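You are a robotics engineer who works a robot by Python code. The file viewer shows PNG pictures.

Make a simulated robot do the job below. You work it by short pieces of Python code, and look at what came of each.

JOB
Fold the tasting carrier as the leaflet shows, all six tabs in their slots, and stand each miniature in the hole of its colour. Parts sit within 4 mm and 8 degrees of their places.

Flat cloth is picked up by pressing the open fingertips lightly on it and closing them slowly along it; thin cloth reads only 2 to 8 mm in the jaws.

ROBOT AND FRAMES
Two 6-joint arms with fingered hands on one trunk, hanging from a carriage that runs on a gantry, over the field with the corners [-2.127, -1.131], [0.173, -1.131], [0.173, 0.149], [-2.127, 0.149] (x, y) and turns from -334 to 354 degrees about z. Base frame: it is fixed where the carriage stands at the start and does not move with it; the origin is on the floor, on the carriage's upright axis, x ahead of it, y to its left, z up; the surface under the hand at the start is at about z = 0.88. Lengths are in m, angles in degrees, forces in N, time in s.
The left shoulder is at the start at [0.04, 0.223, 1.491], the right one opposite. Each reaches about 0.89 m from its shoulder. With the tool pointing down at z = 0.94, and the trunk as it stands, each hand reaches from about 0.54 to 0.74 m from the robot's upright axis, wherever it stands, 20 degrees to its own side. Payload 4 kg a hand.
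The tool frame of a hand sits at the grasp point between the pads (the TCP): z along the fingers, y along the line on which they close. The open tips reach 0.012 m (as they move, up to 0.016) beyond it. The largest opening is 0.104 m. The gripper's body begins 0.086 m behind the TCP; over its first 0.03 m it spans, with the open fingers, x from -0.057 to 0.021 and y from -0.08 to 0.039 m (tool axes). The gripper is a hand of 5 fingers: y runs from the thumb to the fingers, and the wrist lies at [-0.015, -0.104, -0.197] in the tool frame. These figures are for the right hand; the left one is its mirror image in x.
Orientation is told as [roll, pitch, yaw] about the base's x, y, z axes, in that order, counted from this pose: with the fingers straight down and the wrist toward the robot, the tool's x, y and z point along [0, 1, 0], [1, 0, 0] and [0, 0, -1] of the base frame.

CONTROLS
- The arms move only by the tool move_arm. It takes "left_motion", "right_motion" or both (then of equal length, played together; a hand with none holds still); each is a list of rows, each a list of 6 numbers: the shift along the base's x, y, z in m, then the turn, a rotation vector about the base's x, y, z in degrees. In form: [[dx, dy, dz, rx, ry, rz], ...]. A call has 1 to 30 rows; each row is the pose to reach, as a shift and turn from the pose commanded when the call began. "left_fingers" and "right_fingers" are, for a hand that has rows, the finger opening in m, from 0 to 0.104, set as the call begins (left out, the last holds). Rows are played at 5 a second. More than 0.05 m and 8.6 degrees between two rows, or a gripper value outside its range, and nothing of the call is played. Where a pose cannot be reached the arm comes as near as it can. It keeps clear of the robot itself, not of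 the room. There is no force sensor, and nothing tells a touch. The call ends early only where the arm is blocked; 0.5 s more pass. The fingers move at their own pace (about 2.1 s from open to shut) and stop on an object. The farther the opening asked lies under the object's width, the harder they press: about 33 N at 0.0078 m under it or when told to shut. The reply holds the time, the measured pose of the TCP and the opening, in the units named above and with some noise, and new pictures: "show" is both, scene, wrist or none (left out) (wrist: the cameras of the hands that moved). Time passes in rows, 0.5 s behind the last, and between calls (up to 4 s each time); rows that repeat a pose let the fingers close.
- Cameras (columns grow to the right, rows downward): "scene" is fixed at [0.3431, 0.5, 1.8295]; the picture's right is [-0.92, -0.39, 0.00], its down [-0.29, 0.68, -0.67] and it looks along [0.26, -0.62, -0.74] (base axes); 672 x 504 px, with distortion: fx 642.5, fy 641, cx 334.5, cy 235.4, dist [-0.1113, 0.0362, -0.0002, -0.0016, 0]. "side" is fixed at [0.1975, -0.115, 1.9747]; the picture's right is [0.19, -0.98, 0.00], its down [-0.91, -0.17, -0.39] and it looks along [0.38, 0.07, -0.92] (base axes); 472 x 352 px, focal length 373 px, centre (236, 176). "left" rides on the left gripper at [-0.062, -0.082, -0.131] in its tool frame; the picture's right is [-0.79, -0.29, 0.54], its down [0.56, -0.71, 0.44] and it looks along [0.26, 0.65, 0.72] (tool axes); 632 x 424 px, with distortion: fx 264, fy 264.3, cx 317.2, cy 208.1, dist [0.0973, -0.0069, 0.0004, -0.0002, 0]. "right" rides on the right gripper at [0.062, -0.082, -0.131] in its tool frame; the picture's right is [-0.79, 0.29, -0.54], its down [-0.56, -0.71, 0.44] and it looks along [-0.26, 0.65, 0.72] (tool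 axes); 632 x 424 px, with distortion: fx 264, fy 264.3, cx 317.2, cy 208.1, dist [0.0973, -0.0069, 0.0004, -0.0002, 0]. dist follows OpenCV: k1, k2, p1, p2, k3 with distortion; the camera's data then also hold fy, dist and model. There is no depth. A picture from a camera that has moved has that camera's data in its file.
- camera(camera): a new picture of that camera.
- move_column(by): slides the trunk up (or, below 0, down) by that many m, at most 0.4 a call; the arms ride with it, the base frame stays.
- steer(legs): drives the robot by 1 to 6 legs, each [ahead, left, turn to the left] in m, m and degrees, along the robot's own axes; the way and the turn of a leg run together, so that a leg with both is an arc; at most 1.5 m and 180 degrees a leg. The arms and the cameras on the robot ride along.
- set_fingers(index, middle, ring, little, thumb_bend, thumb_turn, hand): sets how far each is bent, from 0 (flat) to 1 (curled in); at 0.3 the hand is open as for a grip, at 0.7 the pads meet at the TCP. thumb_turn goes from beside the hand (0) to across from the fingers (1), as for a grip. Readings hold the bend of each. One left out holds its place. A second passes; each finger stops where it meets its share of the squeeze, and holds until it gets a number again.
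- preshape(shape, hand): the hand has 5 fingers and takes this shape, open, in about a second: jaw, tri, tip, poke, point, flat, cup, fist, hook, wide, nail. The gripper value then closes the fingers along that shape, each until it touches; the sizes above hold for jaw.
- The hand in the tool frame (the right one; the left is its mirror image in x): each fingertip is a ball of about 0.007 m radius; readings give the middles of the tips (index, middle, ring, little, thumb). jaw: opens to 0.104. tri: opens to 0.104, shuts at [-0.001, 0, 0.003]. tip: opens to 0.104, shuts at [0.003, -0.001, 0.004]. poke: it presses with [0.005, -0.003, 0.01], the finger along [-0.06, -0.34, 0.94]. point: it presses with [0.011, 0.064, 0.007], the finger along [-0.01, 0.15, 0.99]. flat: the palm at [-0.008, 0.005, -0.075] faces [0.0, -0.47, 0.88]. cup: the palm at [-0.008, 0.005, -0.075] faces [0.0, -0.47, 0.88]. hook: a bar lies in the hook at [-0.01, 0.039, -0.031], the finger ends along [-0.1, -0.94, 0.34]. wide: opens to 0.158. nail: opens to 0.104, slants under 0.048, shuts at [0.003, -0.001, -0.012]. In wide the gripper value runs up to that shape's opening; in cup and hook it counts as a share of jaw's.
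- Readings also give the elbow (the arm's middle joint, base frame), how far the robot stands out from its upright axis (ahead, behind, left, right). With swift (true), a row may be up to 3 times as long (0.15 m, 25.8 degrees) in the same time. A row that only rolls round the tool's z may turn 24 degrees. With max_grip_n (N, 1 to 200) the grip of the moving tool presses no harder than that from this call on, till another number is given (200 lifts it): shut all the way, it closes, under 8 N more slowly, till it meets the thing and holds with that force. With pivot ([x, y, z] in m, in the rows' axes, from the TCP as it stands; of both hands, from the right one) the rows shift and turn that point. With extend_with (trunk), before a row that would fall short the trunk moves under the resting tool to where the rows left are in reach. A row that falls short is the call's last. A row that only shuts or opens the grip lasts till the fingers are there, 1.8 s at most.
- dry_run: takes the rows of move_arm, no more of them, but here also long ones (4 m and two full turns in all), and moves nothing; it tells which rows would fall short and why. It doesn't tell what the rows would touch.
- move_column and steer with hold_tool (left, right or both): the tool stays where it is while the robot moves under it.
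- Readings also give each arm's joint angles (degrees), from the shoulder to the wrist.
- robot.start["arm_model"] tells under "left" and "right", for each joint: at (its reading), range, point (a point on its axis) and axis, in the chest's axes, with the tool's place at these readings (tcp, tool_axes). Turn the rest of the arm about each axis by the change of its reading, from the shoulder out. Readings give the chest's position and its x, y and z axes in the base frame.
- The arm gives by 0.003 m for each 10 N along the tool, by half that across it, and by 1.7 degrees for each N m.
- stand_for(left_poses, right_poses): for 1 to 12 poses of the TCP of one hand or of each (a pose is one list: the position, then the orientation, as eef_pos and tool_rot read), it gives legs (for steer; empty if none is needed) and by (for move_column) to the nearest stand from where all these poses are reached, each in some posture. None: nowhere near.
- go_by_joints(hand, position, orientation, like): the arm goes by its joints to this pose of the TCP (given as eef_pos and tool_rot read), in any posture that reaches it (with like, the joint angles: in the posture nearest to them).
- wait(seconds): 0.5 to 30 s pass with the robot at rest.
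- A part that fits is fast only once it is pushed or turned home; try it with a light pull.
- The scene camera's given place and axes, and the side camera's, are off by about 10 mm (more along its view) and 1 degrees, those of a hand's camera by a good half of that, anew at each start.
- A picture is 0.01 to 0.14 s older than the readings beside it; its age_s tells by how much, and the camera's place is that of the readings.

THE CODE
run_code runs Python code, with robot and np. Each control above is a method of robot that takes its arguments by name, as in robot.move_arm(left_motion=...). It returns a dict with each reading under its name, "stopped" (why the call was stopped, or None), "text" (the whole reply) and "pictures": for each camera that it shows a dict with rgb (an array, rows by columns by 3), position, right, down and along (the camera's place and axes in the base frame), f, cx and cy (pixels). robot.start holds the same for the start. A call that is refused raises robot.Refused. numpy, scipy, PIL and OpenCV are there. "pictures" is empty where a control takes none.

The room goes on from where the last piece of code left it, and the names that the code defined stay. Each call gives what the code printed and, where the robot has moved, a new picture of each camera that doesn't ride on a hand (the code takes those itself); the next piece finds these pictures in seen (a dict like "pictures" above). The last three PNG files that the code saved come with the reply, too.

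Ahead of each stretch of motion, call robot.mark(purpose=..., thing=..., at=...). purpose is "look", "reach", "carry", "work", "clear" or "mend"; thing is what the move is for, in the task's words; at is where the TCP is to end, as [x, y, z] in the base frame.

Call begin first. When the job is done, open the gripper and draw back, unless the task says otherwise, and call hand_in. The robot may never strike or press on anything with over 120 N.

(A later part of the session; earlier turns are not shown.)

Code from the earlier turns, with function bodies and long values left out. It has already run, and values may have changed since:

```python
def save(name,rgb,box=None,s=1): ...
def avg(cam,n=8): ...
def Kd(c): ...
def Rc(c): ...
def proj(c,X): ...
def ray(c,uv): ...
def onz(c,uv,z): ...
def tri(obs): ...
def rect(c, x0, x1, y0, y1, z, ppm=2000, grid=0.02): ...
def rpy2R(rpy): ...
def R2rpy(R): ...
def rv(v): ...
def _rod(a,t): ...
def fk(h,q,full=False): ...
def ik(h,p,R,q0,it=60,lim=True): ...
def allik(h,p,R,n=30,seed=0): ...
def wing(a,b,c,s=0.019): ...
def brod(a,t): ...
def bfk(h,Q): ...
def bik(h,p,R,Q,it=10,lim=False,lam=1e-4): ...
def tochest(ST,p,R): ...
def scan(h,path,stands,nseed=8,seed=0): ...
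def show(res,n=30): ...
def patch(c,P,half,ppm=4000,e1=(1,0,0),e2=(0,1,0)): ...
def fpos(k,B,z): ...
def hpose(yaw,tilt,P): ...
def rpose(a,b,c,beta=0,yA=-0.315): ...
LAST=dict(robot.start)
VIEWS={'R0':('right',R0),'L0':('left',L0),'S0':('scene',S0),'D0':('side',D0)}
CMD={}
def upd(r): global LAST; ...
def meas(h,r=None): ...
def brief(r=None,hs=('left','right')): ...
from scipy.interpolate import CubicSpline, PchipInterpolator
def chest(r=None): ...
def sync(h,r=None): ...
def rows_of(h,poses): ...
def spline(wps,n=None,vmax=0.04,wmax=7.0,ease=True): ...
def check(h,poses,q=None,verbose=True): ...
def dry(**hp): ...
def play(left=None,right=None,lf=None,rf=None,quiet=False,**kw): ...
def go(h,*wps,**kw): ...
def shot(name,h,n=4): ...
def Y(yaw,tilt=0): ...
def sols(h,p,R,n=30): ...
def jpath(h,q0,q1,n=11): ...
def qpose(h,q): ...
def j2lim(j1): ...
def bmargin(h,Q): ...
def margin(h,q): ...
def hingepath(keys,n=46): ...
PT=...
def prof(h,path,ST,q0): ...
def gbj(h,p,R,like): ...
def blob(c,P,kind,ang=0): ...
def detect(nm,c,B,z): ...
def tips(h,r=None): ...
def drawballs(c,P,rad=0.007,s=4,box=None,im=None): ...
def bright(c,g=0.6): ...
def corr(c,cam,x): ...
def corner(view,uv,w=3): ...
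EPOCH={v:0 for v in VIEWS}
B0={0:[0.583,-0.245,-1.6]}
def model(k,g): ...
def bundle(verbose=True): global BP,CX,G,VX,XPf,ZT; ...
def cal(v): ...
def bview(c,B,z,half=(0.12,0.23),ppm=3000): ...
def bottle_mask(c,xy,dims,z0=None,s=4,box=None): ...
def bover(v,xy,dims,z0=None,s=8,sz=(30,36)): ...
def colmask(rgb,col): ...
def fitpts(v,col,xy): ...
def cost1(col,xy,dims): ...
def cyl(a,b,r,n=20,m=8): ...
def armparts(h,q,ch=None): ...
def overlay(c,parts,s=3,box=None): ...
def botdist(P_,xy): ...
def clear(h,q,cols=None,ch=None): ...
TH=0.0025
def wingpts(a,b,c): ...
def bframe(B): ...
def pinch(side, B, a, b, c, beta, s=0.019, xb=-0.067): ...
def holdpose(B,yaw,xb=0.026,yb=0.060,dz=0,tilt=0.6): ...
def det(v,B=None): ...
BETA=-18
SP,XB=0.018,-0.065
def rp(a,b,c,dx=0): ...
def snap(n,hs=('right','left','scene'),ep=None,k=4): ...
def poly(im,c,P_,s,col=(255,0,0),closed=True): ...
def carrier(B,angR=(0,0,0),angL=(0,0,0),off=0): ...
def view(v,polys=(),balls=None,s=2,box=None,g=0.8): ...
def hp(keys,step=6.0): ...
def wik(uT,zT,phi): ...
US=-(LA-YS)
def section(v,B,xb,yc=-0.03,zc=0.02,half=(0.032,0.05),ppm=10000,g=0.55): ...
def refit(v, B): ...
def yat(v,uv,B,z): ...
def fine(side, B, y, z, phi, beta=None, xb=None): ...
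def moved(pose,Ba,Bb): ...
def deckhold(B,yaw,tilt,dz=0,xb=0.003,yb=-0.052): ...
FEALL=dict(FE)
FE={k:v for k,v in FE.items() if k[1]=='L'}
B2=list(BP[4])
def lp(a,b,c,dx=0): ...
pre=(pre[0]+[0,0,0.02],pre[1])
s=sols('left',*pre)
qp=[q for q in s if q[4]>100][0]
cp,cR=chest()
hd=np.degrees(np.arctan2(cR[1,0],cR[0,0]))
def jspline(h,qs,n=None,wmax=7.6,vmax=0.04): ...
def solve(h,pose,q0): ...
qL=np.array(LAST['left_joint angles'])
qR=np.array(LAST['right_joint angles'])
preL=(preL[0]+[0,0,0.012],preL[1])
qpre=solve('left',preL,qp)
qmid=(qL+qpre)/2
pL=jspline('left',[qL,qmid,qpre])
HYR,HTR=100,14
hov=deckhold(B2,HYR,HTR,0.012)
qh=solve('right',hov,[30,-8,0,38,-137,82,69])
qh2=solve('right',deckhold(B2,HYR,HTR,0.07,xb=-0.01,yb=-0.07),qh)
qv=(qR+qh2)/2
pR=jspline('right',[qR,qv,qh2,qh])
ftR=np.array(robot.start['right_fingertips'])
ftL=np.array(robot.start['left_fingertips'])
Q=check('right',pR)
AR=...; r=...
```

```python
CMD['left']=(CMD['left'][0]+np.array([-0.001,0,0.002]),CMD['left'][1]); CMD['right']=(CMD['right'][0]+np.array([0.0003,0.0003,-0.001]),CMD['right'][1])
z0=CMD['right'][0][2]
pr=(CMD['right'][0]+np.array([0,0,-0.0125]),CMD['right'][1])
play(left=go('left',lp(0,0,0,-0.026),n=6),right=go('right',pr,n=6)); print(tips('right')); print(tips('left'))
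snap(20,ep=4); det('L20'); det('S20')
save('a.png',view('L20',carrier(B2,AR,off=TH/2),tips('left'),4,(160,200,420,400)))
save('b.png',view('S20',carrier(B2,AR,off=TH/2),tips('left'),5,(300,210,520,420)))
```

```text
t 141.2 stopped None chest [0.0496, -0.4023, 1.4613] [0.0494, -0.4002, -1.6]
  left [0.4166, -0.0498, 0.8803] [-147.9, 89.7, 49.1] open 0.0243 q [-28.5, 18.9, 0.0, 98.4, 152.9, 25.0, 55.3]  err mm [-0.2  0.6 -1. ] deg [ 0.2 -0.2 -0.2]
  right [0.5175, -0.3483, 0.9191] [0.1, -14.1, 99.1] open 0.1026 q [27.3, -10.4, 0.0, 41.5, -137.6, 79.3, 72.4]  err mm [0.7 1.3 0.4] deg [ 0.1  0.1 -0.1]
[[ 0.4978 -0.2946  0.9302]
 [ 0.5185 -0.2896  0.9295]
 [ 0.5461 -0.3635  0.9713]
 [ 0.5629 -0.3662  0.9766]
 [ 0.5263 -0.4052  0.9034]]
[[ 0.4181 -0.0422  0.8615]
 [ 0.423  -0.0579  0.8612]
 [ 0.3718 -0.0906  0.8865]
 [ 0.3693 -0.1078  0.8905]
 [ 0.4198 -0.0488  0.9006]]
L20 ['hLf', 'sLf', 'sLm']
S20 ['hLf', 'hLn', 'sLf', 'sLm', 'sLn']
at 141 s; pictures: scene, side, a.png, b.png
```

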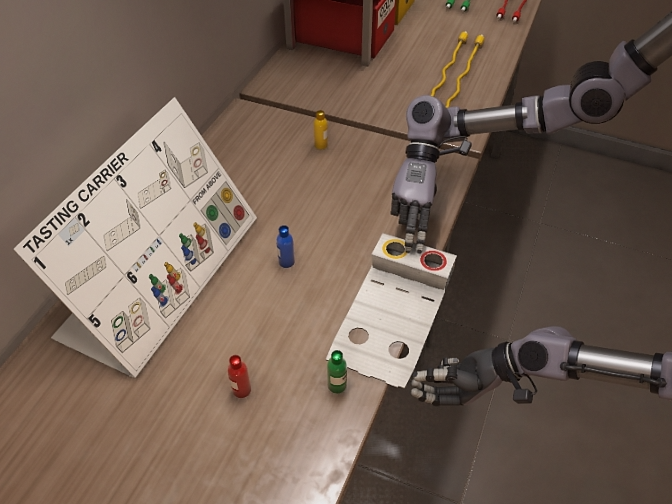

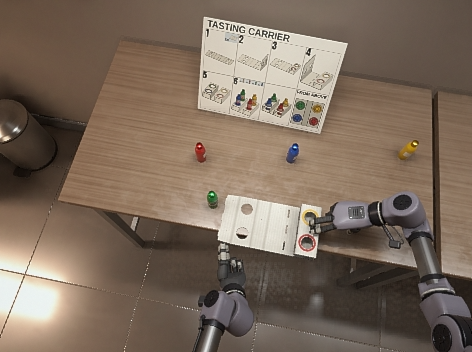

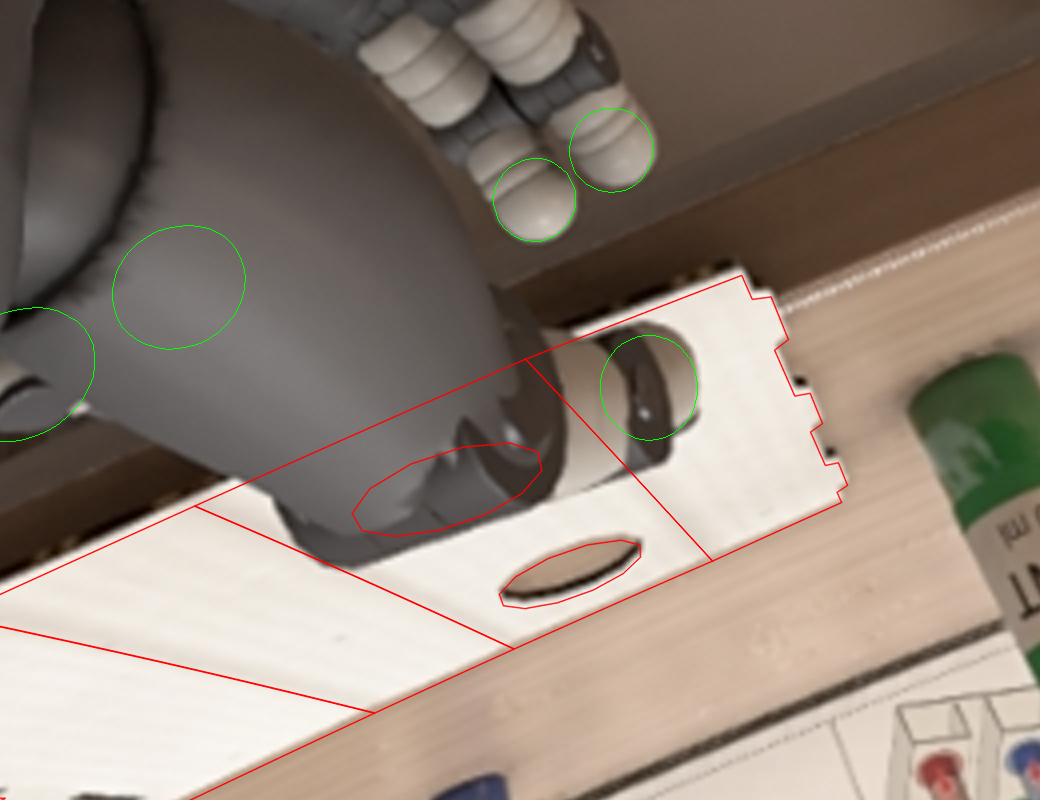

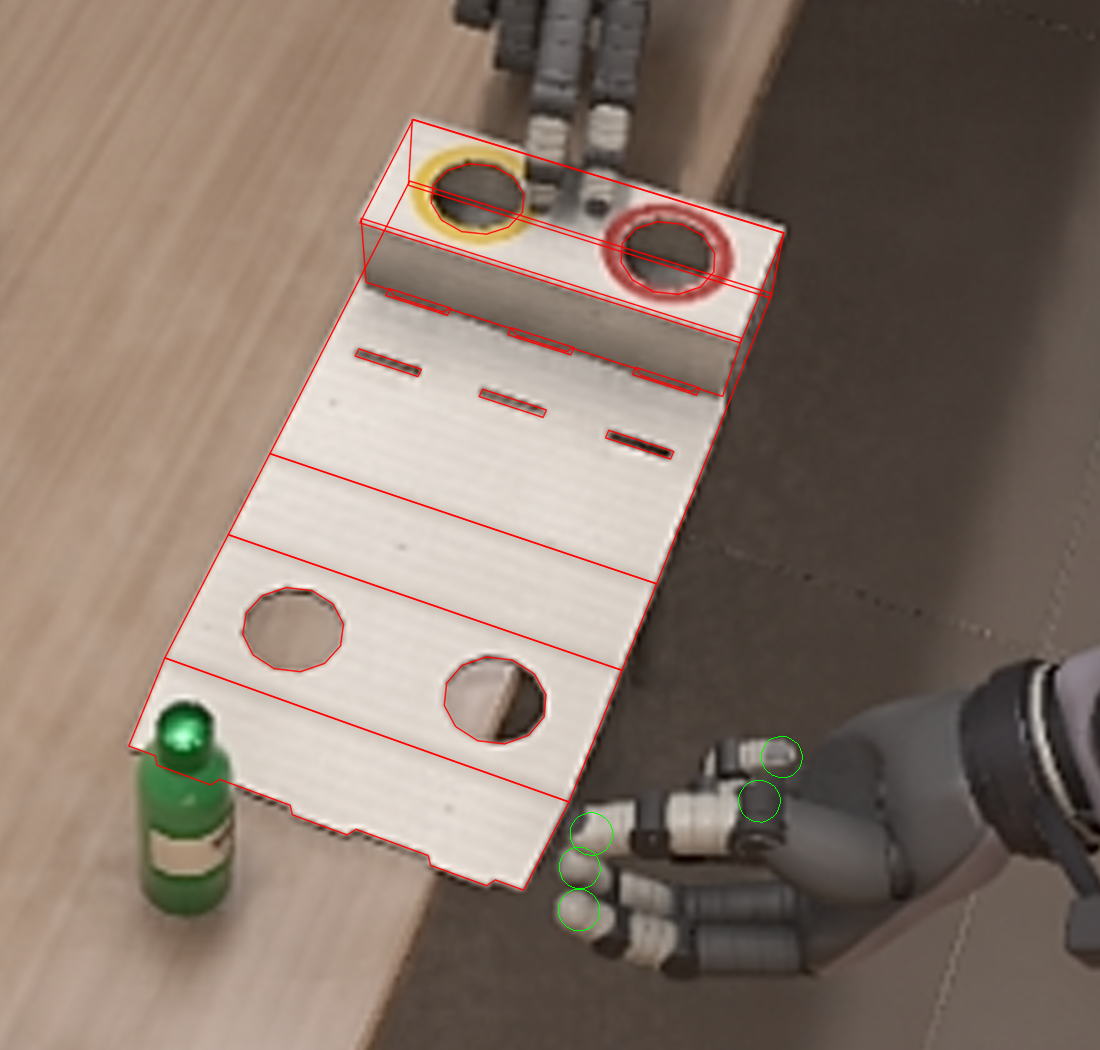

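```python
pr=(CMD['right'][0]+np.array([0,0,-0.0028]),CMD['right'][1])
play(left=go('left',lp(0,0,0),n=4),right=go('right',pr,n=4)); print(tips('right')[:2],LAST['right_fingertips'][:2])
play(left=[CMD['left']]*2,lf=0.0); print(LAST['left_fingertips'],LAST['left_bend']); print(tips('left'));print(tips('right')[:2],LAST['right_fingertips'][:2])
snap(21,ep=4)
save('a.png',view('L21',carrier(B2,AR,off=TH/2),tips('left'),4,(160,200,420,400)))
save('b.png',view('S21',carrier(B2,AR,off=TH/2),None,5,(300,210,520,420)))
```

```text
t 142.7 stopped None chest [0.0497, -0.4023, 1.4613] [0.0494, -0.4002, -1.6]
  left [0.4434, -0.0497, 0.8789] [-148.7, 89.7, 48.4] open 0.0243 q [-24.4, 18.5, 0.0, 95.5, 156.2, 25.3, 51.4]  err mm [ 0.6  1.1 -2.4] deg [ 0.2 -0.2 -0.1]
  right [0.5184, -0.3487, 0.9187] [0.0, -14.2, 99.3] open 0.103 q [27.6, -10.3, 0.0, 40.9, -137.3, 79.1, 71.8]  err mm [1.6 0.9 2.8] deg [0.2 0.  0.1]
[[ 0.4986 -0.295   0.9299]
 [ 0.5192 -0.2886  0.9299]] [[0.0109, 0.0572, 0.0029], [-0.0105, 0.0601, 0.0037]]
t 145.0 stopped None chest [0.0497, -0.4022, 1.4613] [0.0494, -0.4002, -1.6]
  left [0.4436, -0.0494, 0.879] [114.7, 89.8, -48.2] open 0.0 q [-24.4, 18.7, 0.0, 95.5, 156.8, 25.3, 51.3]  err mm [ 0.8  1.4 -2.3] deg [-0.1 -0.1 -0.1]
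  right [0.5186, -0.348, 0.9187] [-0.1, -14.3, 99.4] open 0.1031 q [27.6, -10.3, 0.0, 40.9, -137.2, 79.1, 71.7]  err mm [1.8 1.6 2.8] deg [ 0.3 -0.   0.2]
[[-0.007, 0.0041, 0.0029], [0.0097, 0.0038, 0.0029], [0.0269, -0.0072, -0.0632], [0.0413, -0.0087, -0.0685], [0.0003, -0.0079, 0.0023]] [0.71, 0.71, 1.0, 1.0, 0.68, 1.0]
[[ 0.4443 -0.0419  0.8749]
 [ 0.4492 -0.0578  0.8752]
 [ 0.3911 -0.0937  0.8862]
 [ 0.3903 -0.109   0.8877]
 [ 0.4459 -0.049   0.8869]]
[[ 0.4984 -0.2939  0.93  ]
 [ 0.519  -0.2895  0.9289]] [[0.0111, 0.0577, 0.003], [-0.0099, 0.0584, 0.0044]]
at 145 s; pictures: scene, side, a.png, b.png
```

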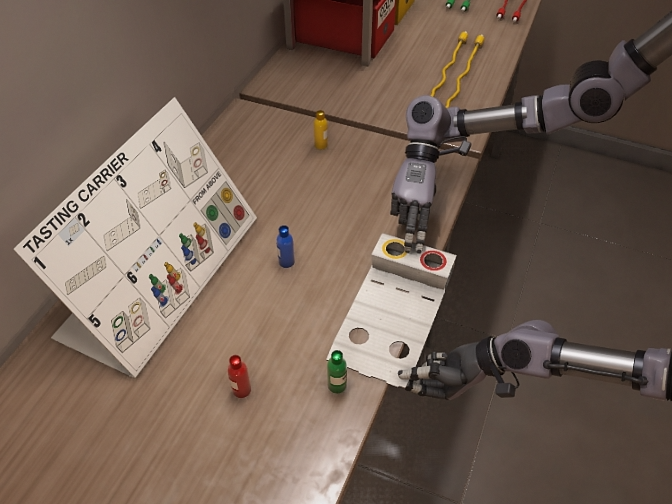

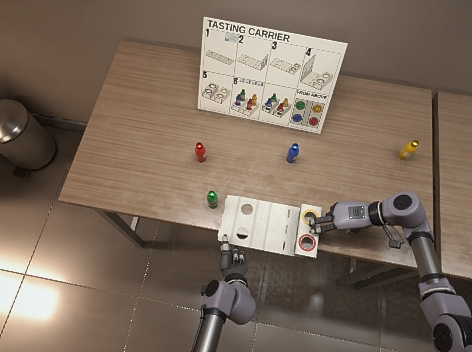

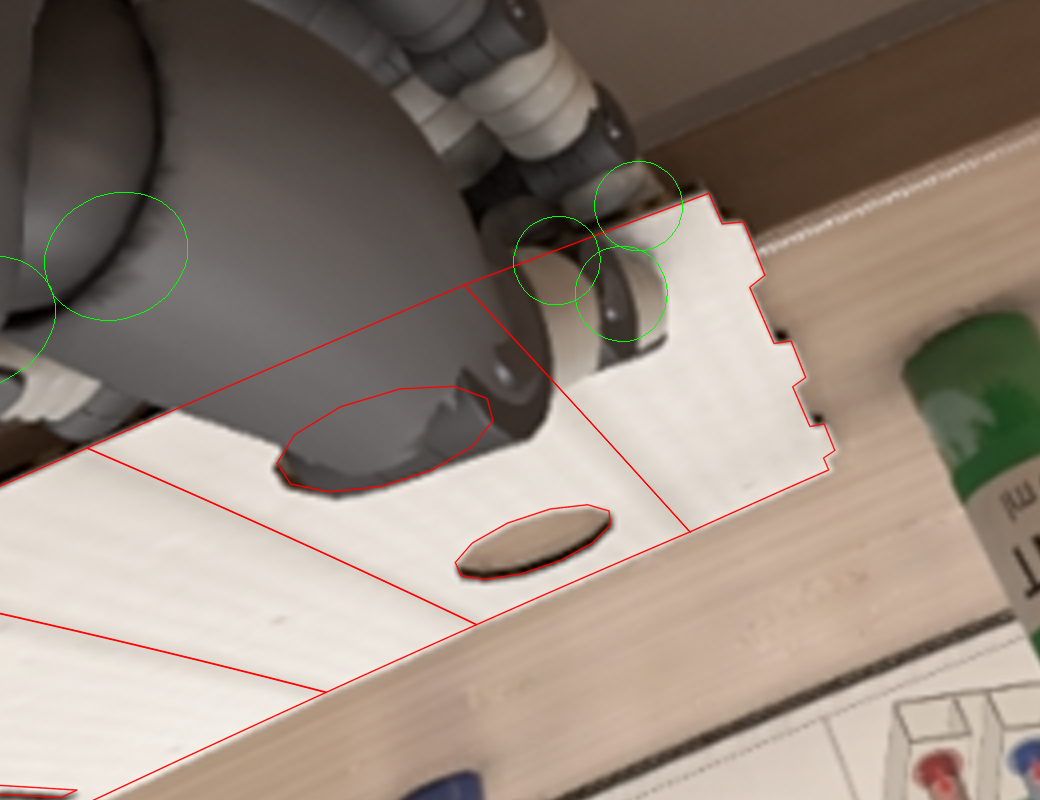

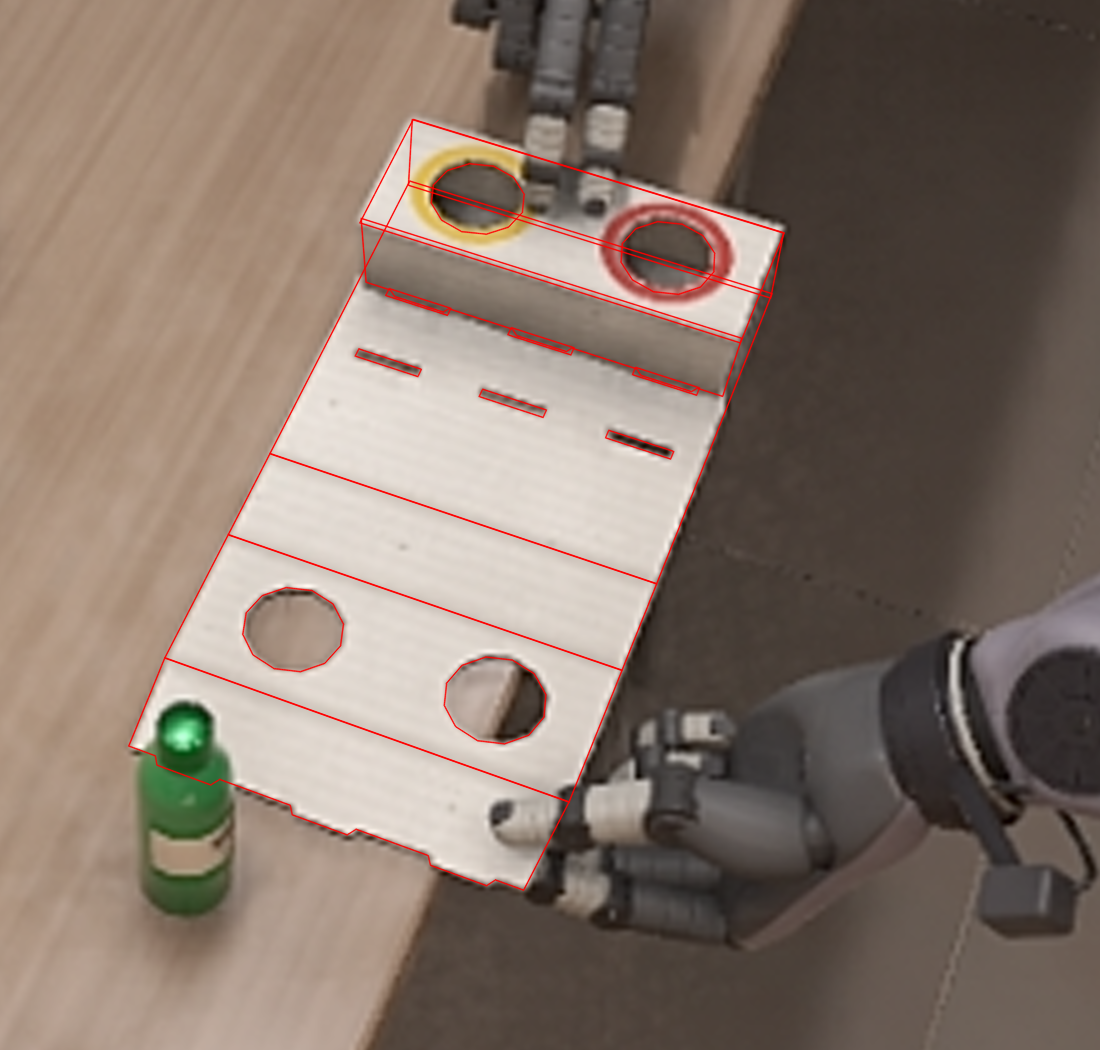

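```python
CMD['left']=(CMD['left'][0]+np.array([0.0004,0.0008,-0.0016]),CMD['left'][1])
H=hp([(0,0,0),(10,16,24),(16,24,33),(33,48,66)],5.8)
pa=[lp(*t) for t in H]; check('left',pa); r=dry(left=pa)
if 'short' not in r['text']:
    robot.mark(purpose='work',thing='left wing of the tasting carrier',at=lp(90,90,90)[0].tolist())
    play(left=pa); ANG=H[-1]; print(LAST['left_fingertips'])
    snap(22,ep=4)
    save('a.png',view('L22',carrier(B2,AR,ANG),None,3,(100,120,520,424)))
    save('b.png',view('S22',carrier(B2,AR,ANG),None,5,(300,210,520,420)))
```

```text
left n 27 min margin [ 41.   5.  36.  11.  20. 107.] max step 9.1 err 0.0 end [-3. -1.  0. 38.  7. 95. 36.]
dry: every row is in reach
left fingertips at the last pose, as now bent (base frame): [[0.443, -0.142, 0.978], [0.448, -0.13, 0.969], [0.39, -0.104, 0.94], [0.391, -0.092, 0.93], [0.444, -0.143, 0.964]]
t 150.8 stopped None chest [0.0499, -0.4023, 1.4613] [0.0494, -0.4002, -1.6]
  left [0.4443, -0.1408, 0.9717] [-108.4, -56.9, 89.4] open 0.0 q [-2.9, -0.8, 0.0, 38.6, 7.3, 94.6, 36.1]  err mm [ 2.7 -1.7  1.7] deg [-0.1 -0.2 -0.1]
  right [0.5192, -0.3486, 0.9191] [-0.1, -14.4, 99.4] open 0.103 q [27.6, -10.3, 0.0, 41.0, -137.1, 79.1, 71.7]  err mm [2.4 1.  3.2] deg [ 0.4 -0.   0.2]
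[[-0.0062, 0.0044, 0.0034], [0.0102, 0.0001, 0.0024], [0.0265, -0.0039, -0.0665], [0.0424, -0.0074, -0.0711], [-0.0011, -0.0084, 0.0019]]
at 151 s; pictures: scene, side, a.png, b.png
```

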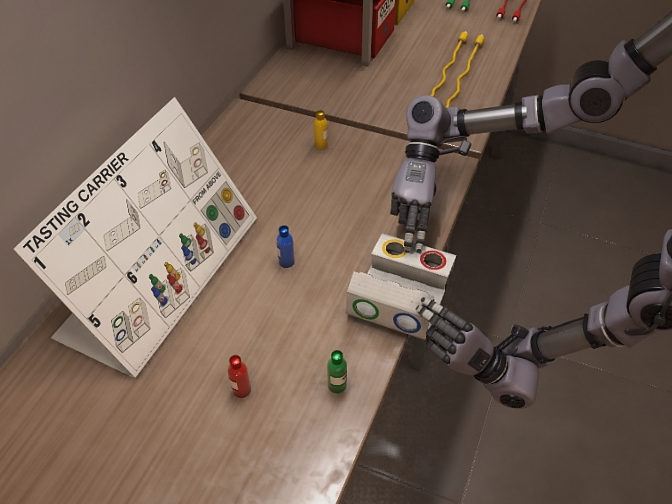

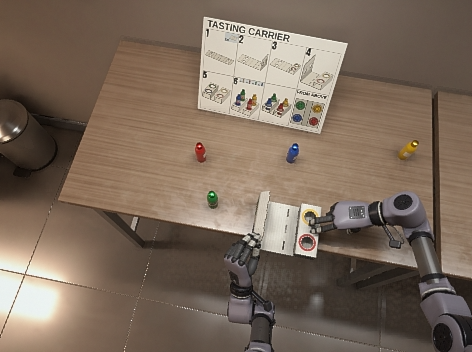

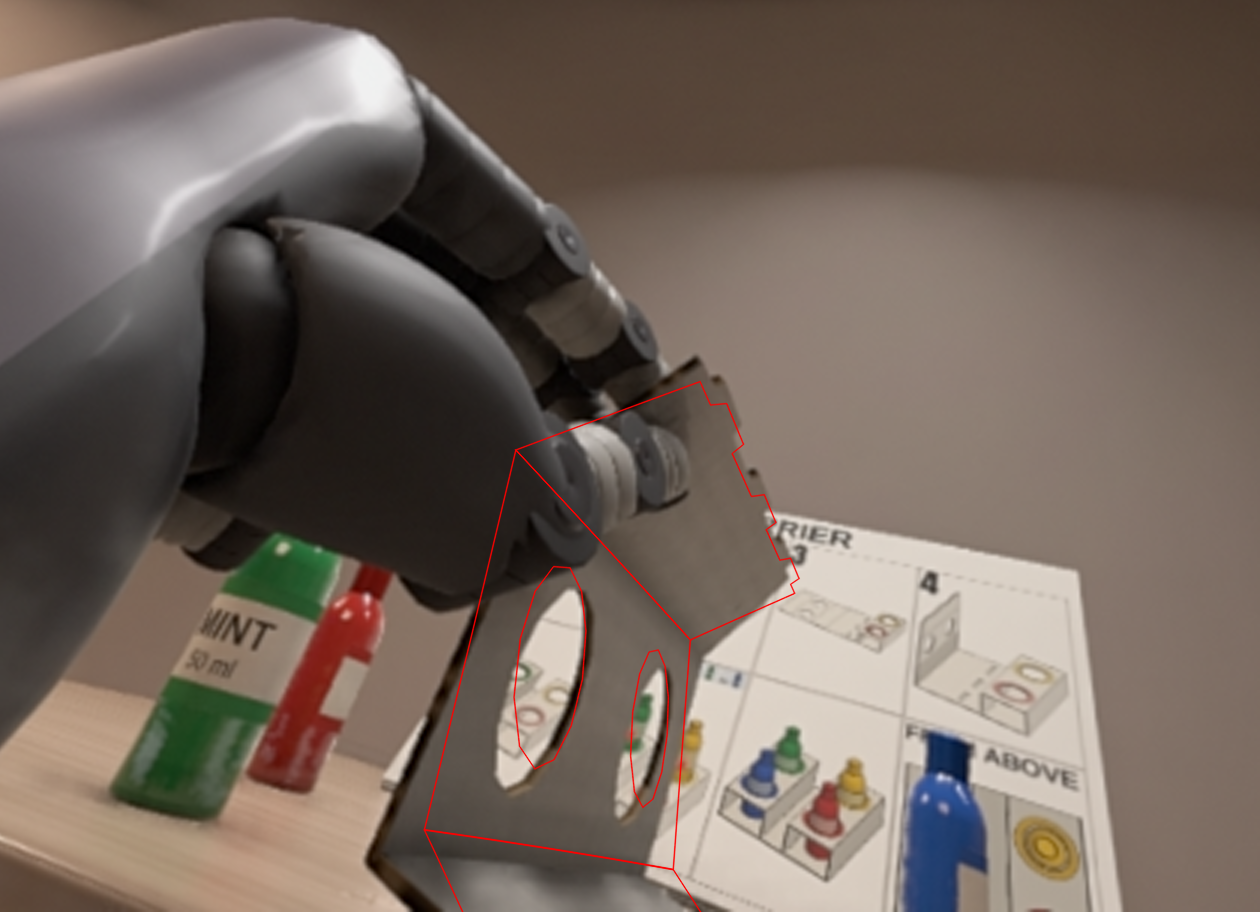

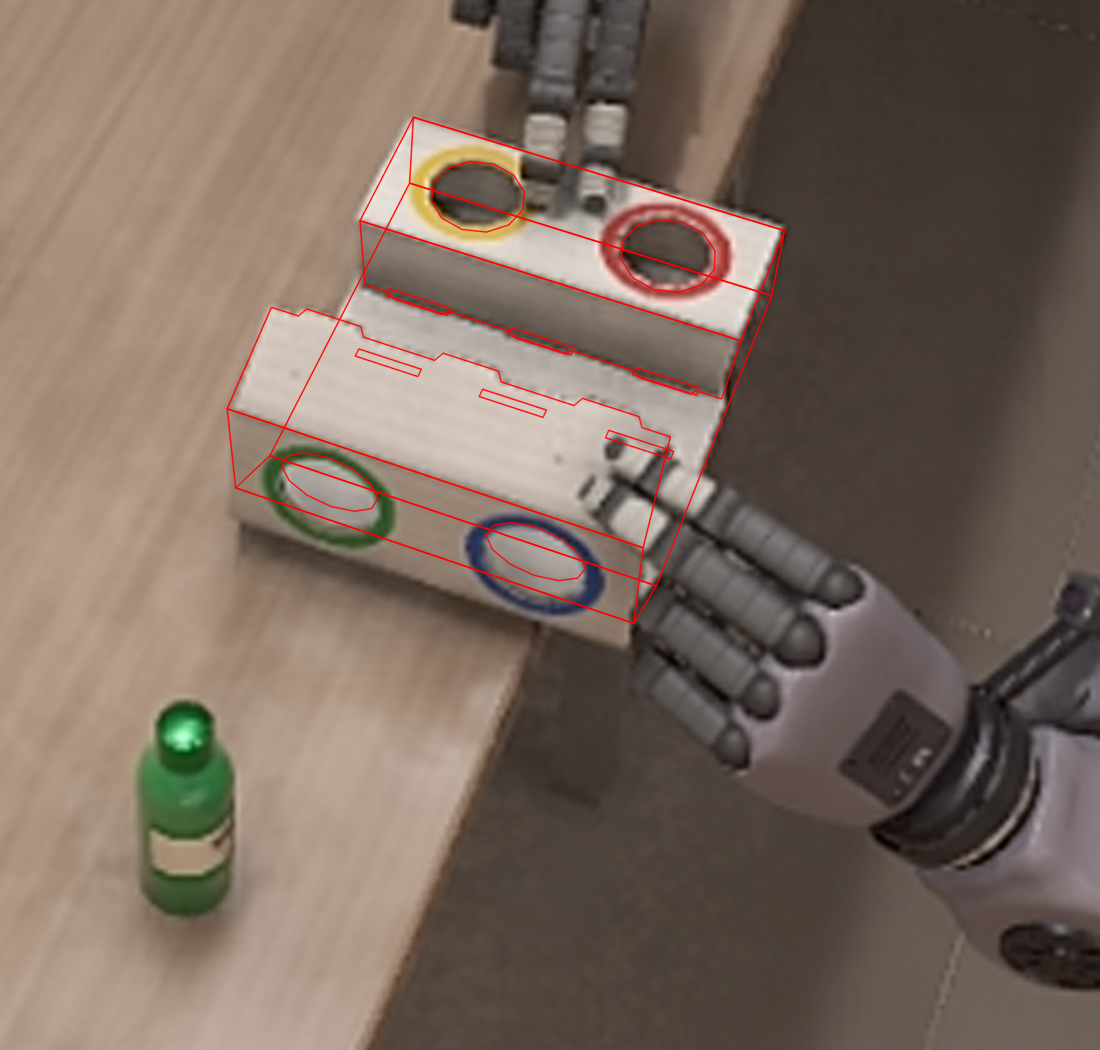

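```python
H=hp([tuple(ANG),(58,62,88),(80,71,99),wik(US,0.0070,270)],5.6)
pa=[]
for i,t in enumerate(H):
    w=np.clip((t.sum()-190)/80,0,1); p,R=lp(*t)
    pa.append((p+R[:,1]*0.0027*w, rv([0,0,B2[2]])@rv([9*w,0,0])@rv([0,0,-B2[2]])@R))
o,Rb=bframe(B2); print(Rb.T@(pa[-1][0]-o)); check('left',pa); r=dry(left=pa)
if 'short' not in r['text']:
    play(left=pa); ANG=H[-1]; print(LAST['left_fingertips'])
    snap(23,ep=4,k=6)
    save('a.png',section('L23',B2,-0.074,yc=0.03,zc=0.022,half=(0.034,0.055),ppm=12000,g=0.7))
    save('b.png',view('S23',carrier(B2,AR,ANG),None,6,(330,220,510,370)))
    save('c.png',view('R23',[],None,5,(200,90,420,250)))
```

```text
[-0.065   0.0136  0.0303]
left n 23 min margin [ 41.  11.  36.  92.  19. 138.] max step 5.4 err 0.0 end [-25.   6.   0.  83. -72.  34. -24.]
dry: every row is in reach
left fingertips at the last pose, as now bent (base frame): [[0.443, -0.231, 0.905], [0.447, -0.229, 0.921], [0.387, -0.229, 0.958], [0.387, -0.229, 0.975], [0.443, -0.219, 0.912]]
t 155.9 stopped None chest [0.0498, -0.4022, 1.4613] [0.0494, -0.4002, -1.6]
  left [0.44, -0.2261, 0.913] [72.3, 9.0, -90.6] open 0.0 q [-25.3, 5.6, 0.0, 83.5, -71.8, 34.3, -24.9]  err mm [-0.3  0.7  1.4] deg [-0.  -0.3  0.2]
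  right [0.5206, -0.3498, 0.9208] [-0.4, -14.9, 99.3] open 0.103 q [27.5, -10.2, 0.0, 41.1, -136.5, 79.2, 71.6]  err mm [ 3.8 -0.2  4.9] deg [ 1.  -0.2  0. ]
[[-0.0062, 0.0044, 0.0034], [0.0102, 0.0001, 0.0024], [0.0265, -0.0039, -0.0665], [0.0424, -0.0074, -0.0711], [-0.0001, -0.0082, 0.0017]]
at 156 s; pictures: scene, side, a.png, b.png, c.png
```

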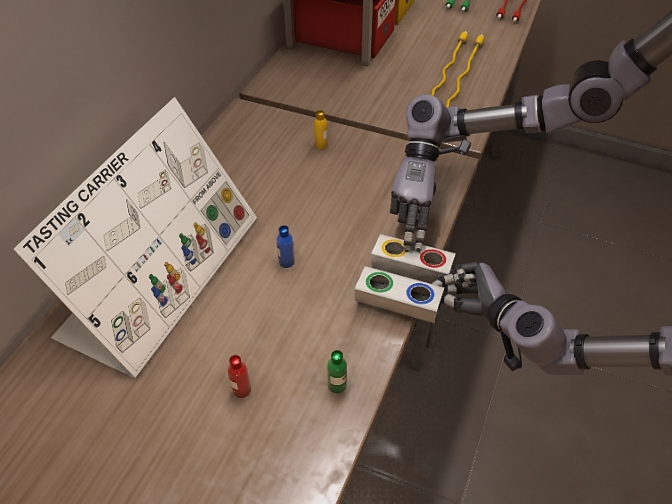

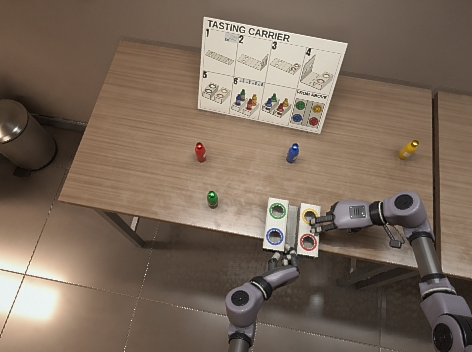

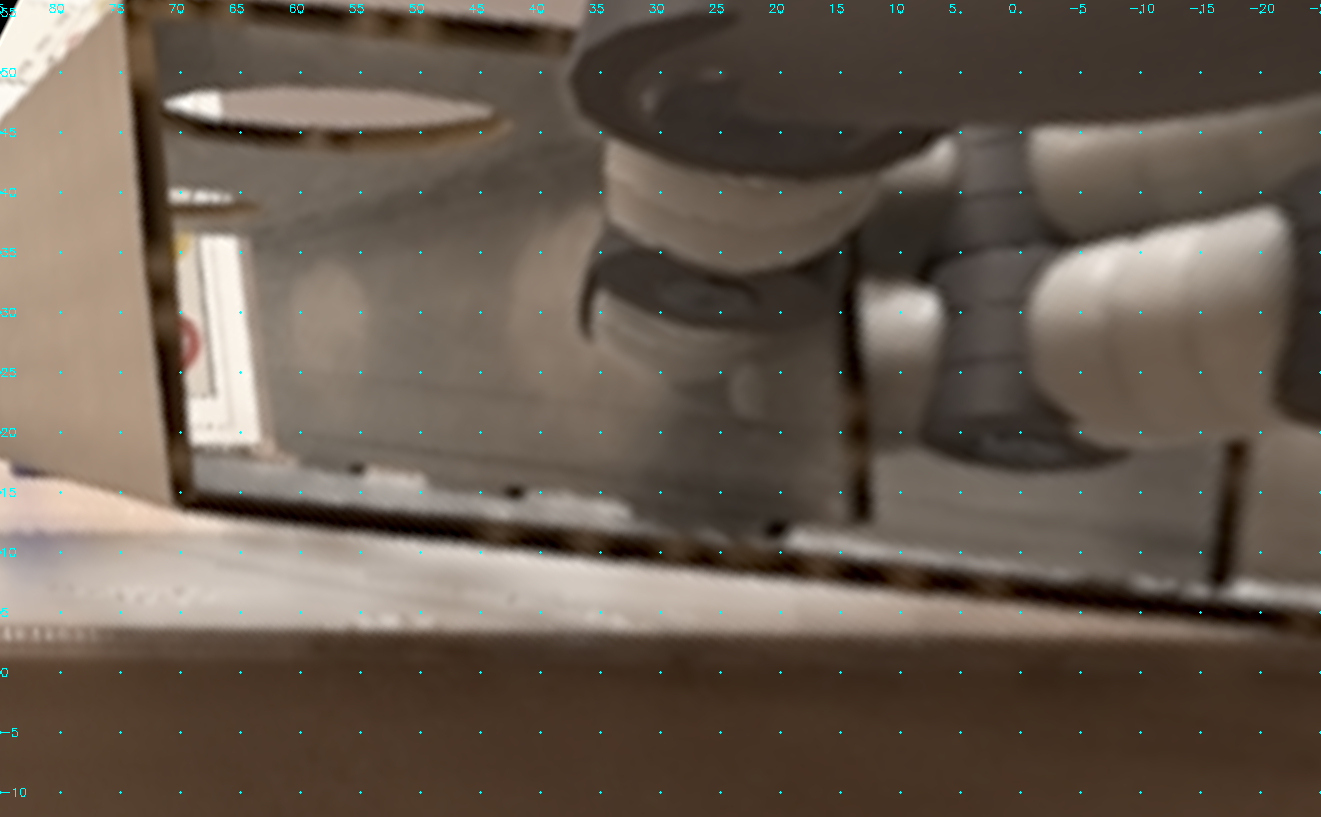

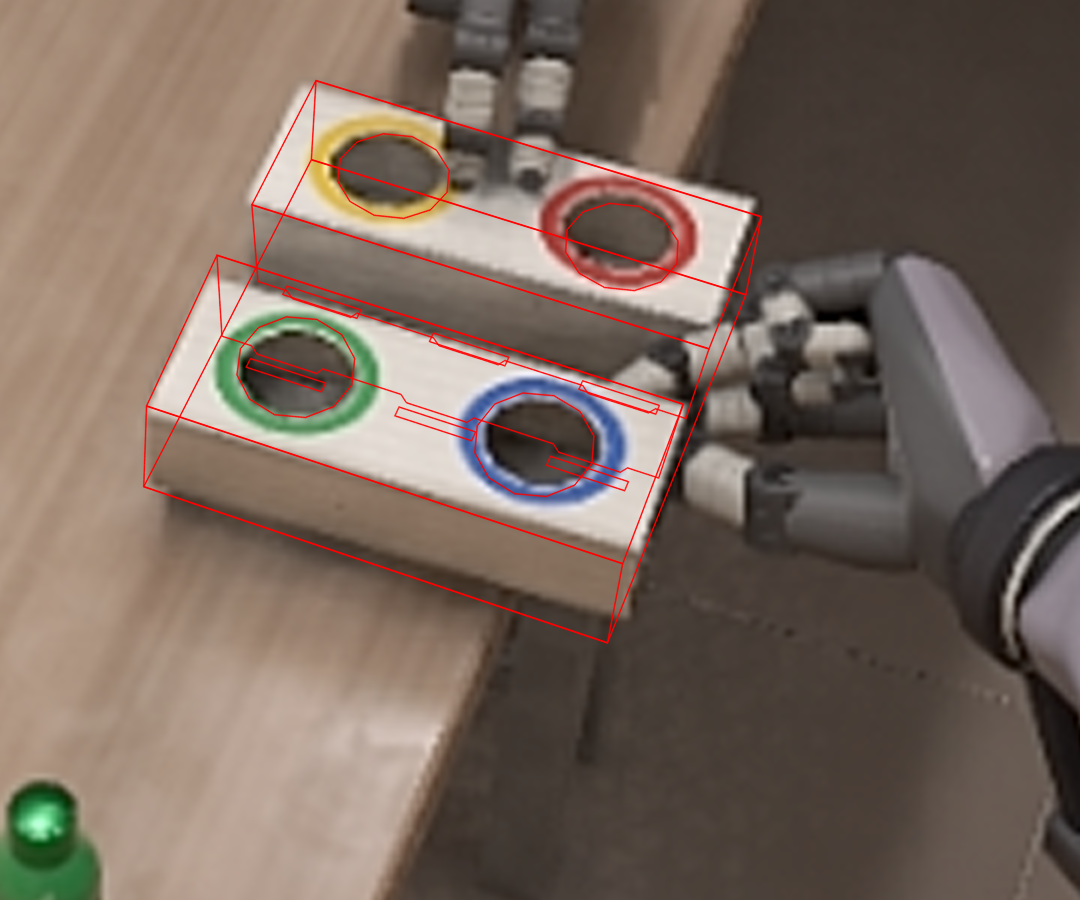

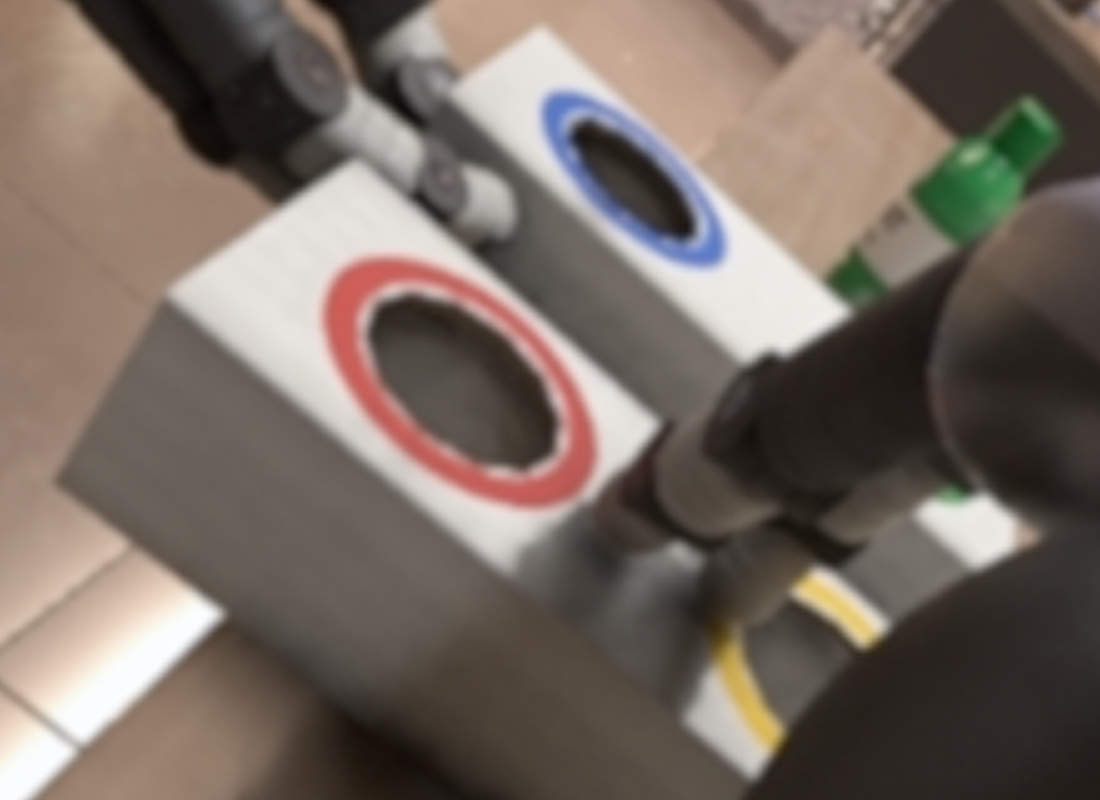

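```python
play(left=go('left',fine(1,B2,0.0136,0.0255,285),n=5)); print(LAST['left_fingertips'])
snap(24,ep=4,k=6)
save('a.png',section('L24',B2,-0.074,yc=0.03,zc=0.022,half=(0.034,0.055),ppm=12000,g=0.7))
save('b.png',view('S24',carrier(B2,AR,(90,90,90)),None,6,(330,220,510,370)))
```

```text
t 157.2 stopped None chest [0.0498, -0.4021, 1.4613] [0.0494, -0.4002, -1.6]
  left [0.4384, -0.2252, 0.9082] [72.2, 14.6, -91.0] open 0.0 q [-25.5, 5.2, 0.0, 84.4, -77.8, 31.4, -24.1]  err mm [-1.9  1.6  1.4] deg [-0.4 -0.2 -0.2]
  right [0.5198, -0.3493, 0.9202] [-0.3, -14.7, 99.1] open 0.103 q [27.5, -10.3, 0.0, 41.1, -136.7, 79.0, 71.8]  err mm [3.  0.3 4.3] deg [ 0.7 -0.2 -0.2]
[[-0.0062, 0.0044, 0.0034], [0.0093, -0.0003, 0.0036], [0.0265, -0.0039, -0.0665], [0.0424, -0.0074, -0.0711], [-0.0001, -0.0082, 0.0017]]
at 157 s; pictures: scene, side, a.png, b.png
```

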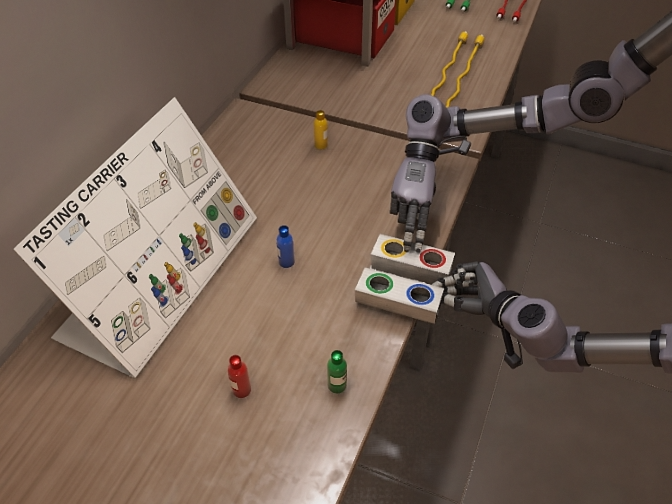

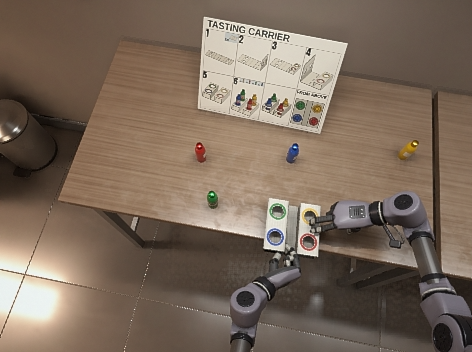

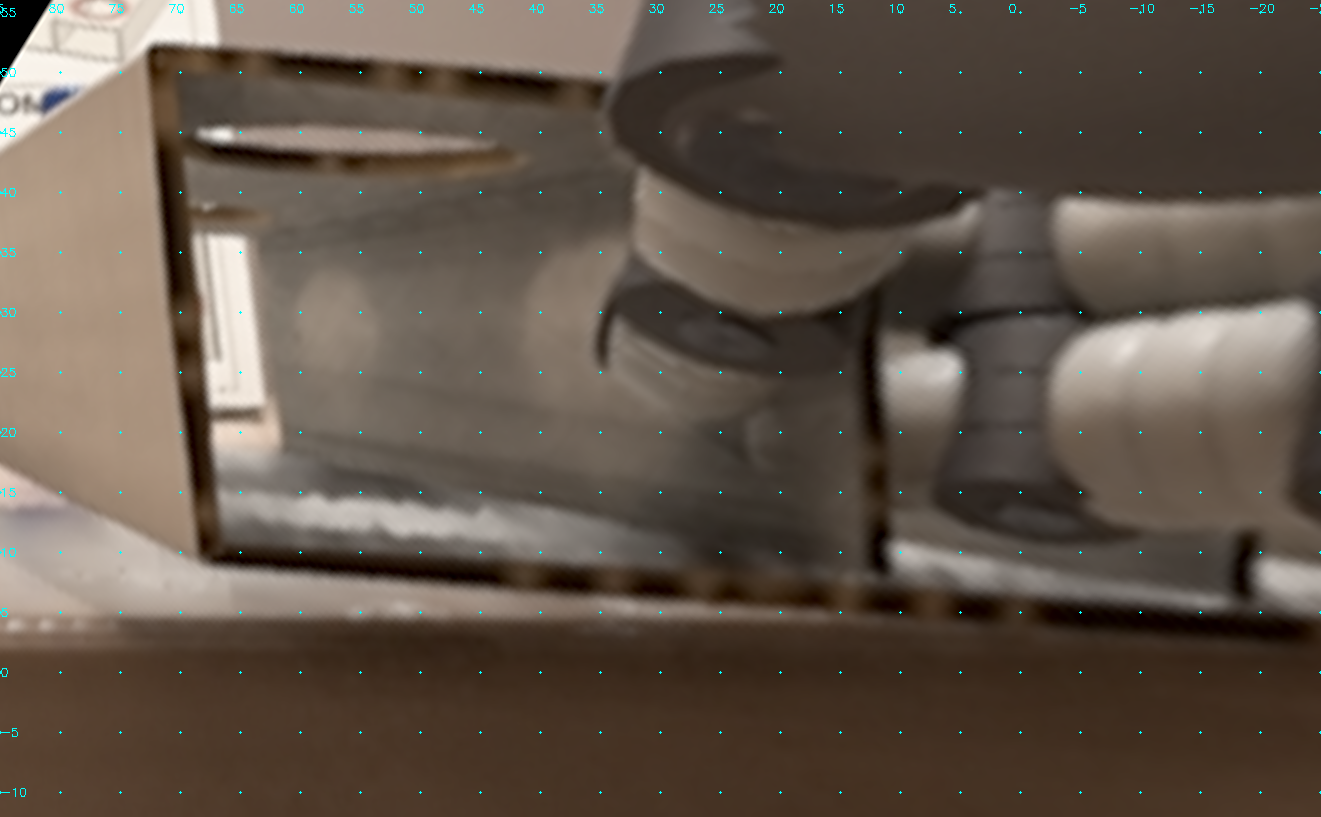

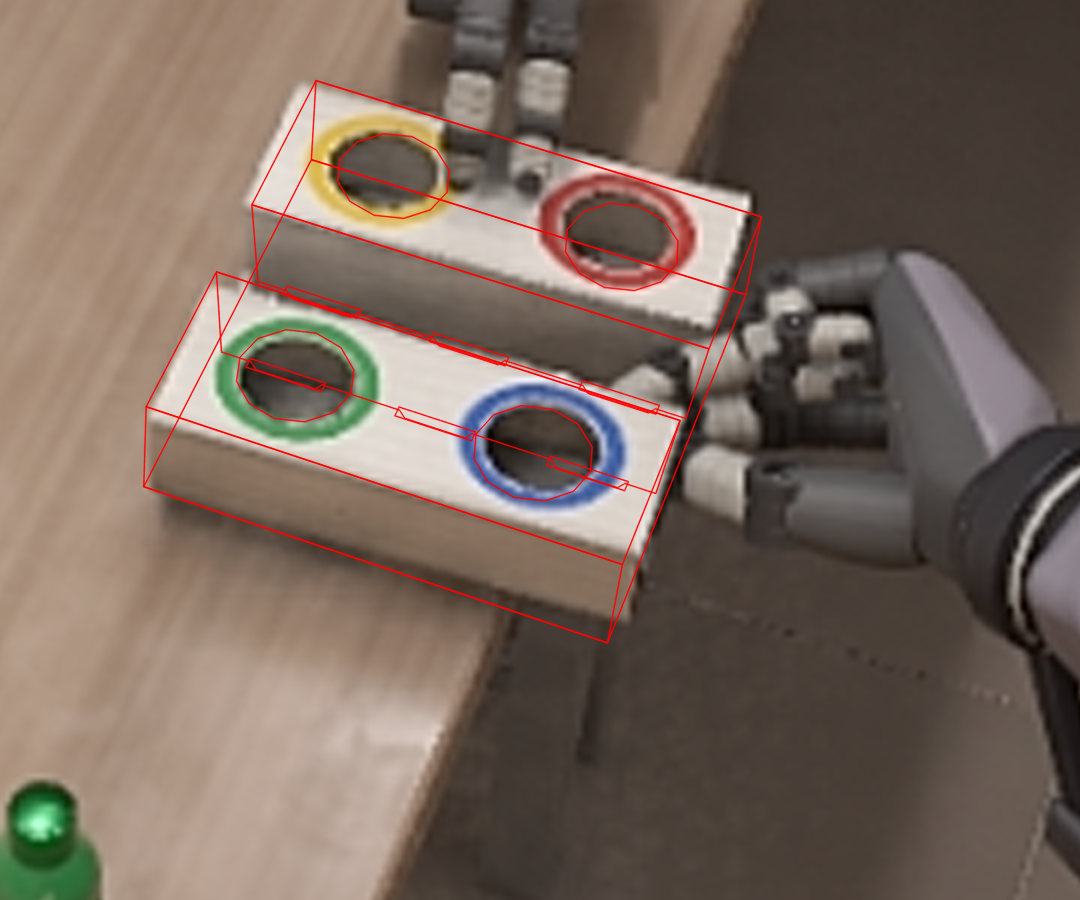

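```python
play(left=go('left',fine(1,B2,0.0095,0.0190,283),n=6,ease=False)); print(LAST['left_fingertips'])
snap(25,ep=4,k=6)
save('a.png',section('L25',B2,-0.074,yc=0.03,zc=0.022,half=(0.034,0.055),ppm=12000,g=0.7))
save('b.png',view('S25',carrier(B2,AR,(90,90,90)),None,6,(330,220,510,370)))
```

```text
t 158.9 stopped None chest [0.0499, -0.402, 1.4613] [0.0494, -0.4002, -1.6]
  left [0.4411, -0.2308, 0.9019] [72.5, 12.8, -90.8] open 0.0 q [-24.8, 4.3, 0.0, 82.1, -74.5, 32.7, -27.2]  err mm [0.8 0.1 1.6] deg [-0.2 -0.5 -0.1]
  right [0.5205, -0.3488, 0.9176] [-0.3, -14.3, 99.1] open 0.1021 q [27.5, -10.3, 0.0, 41.0, -137.1, 78.9, 71.9]  err mm [3.7 0.8 1.7] deg [ 0.3 -0.2 -0.2]
[[-0.0059, 0.0061, 0.0042], [0.0093, -0.0003, 0.0036], [0.0265, -0.0039, -0.0665], [0.0424, -0.0074, -0.0711], [-0.0001, -0.0082, 0.0017]]
at 159 s; pictures: scene, side, a.png, b.png
```

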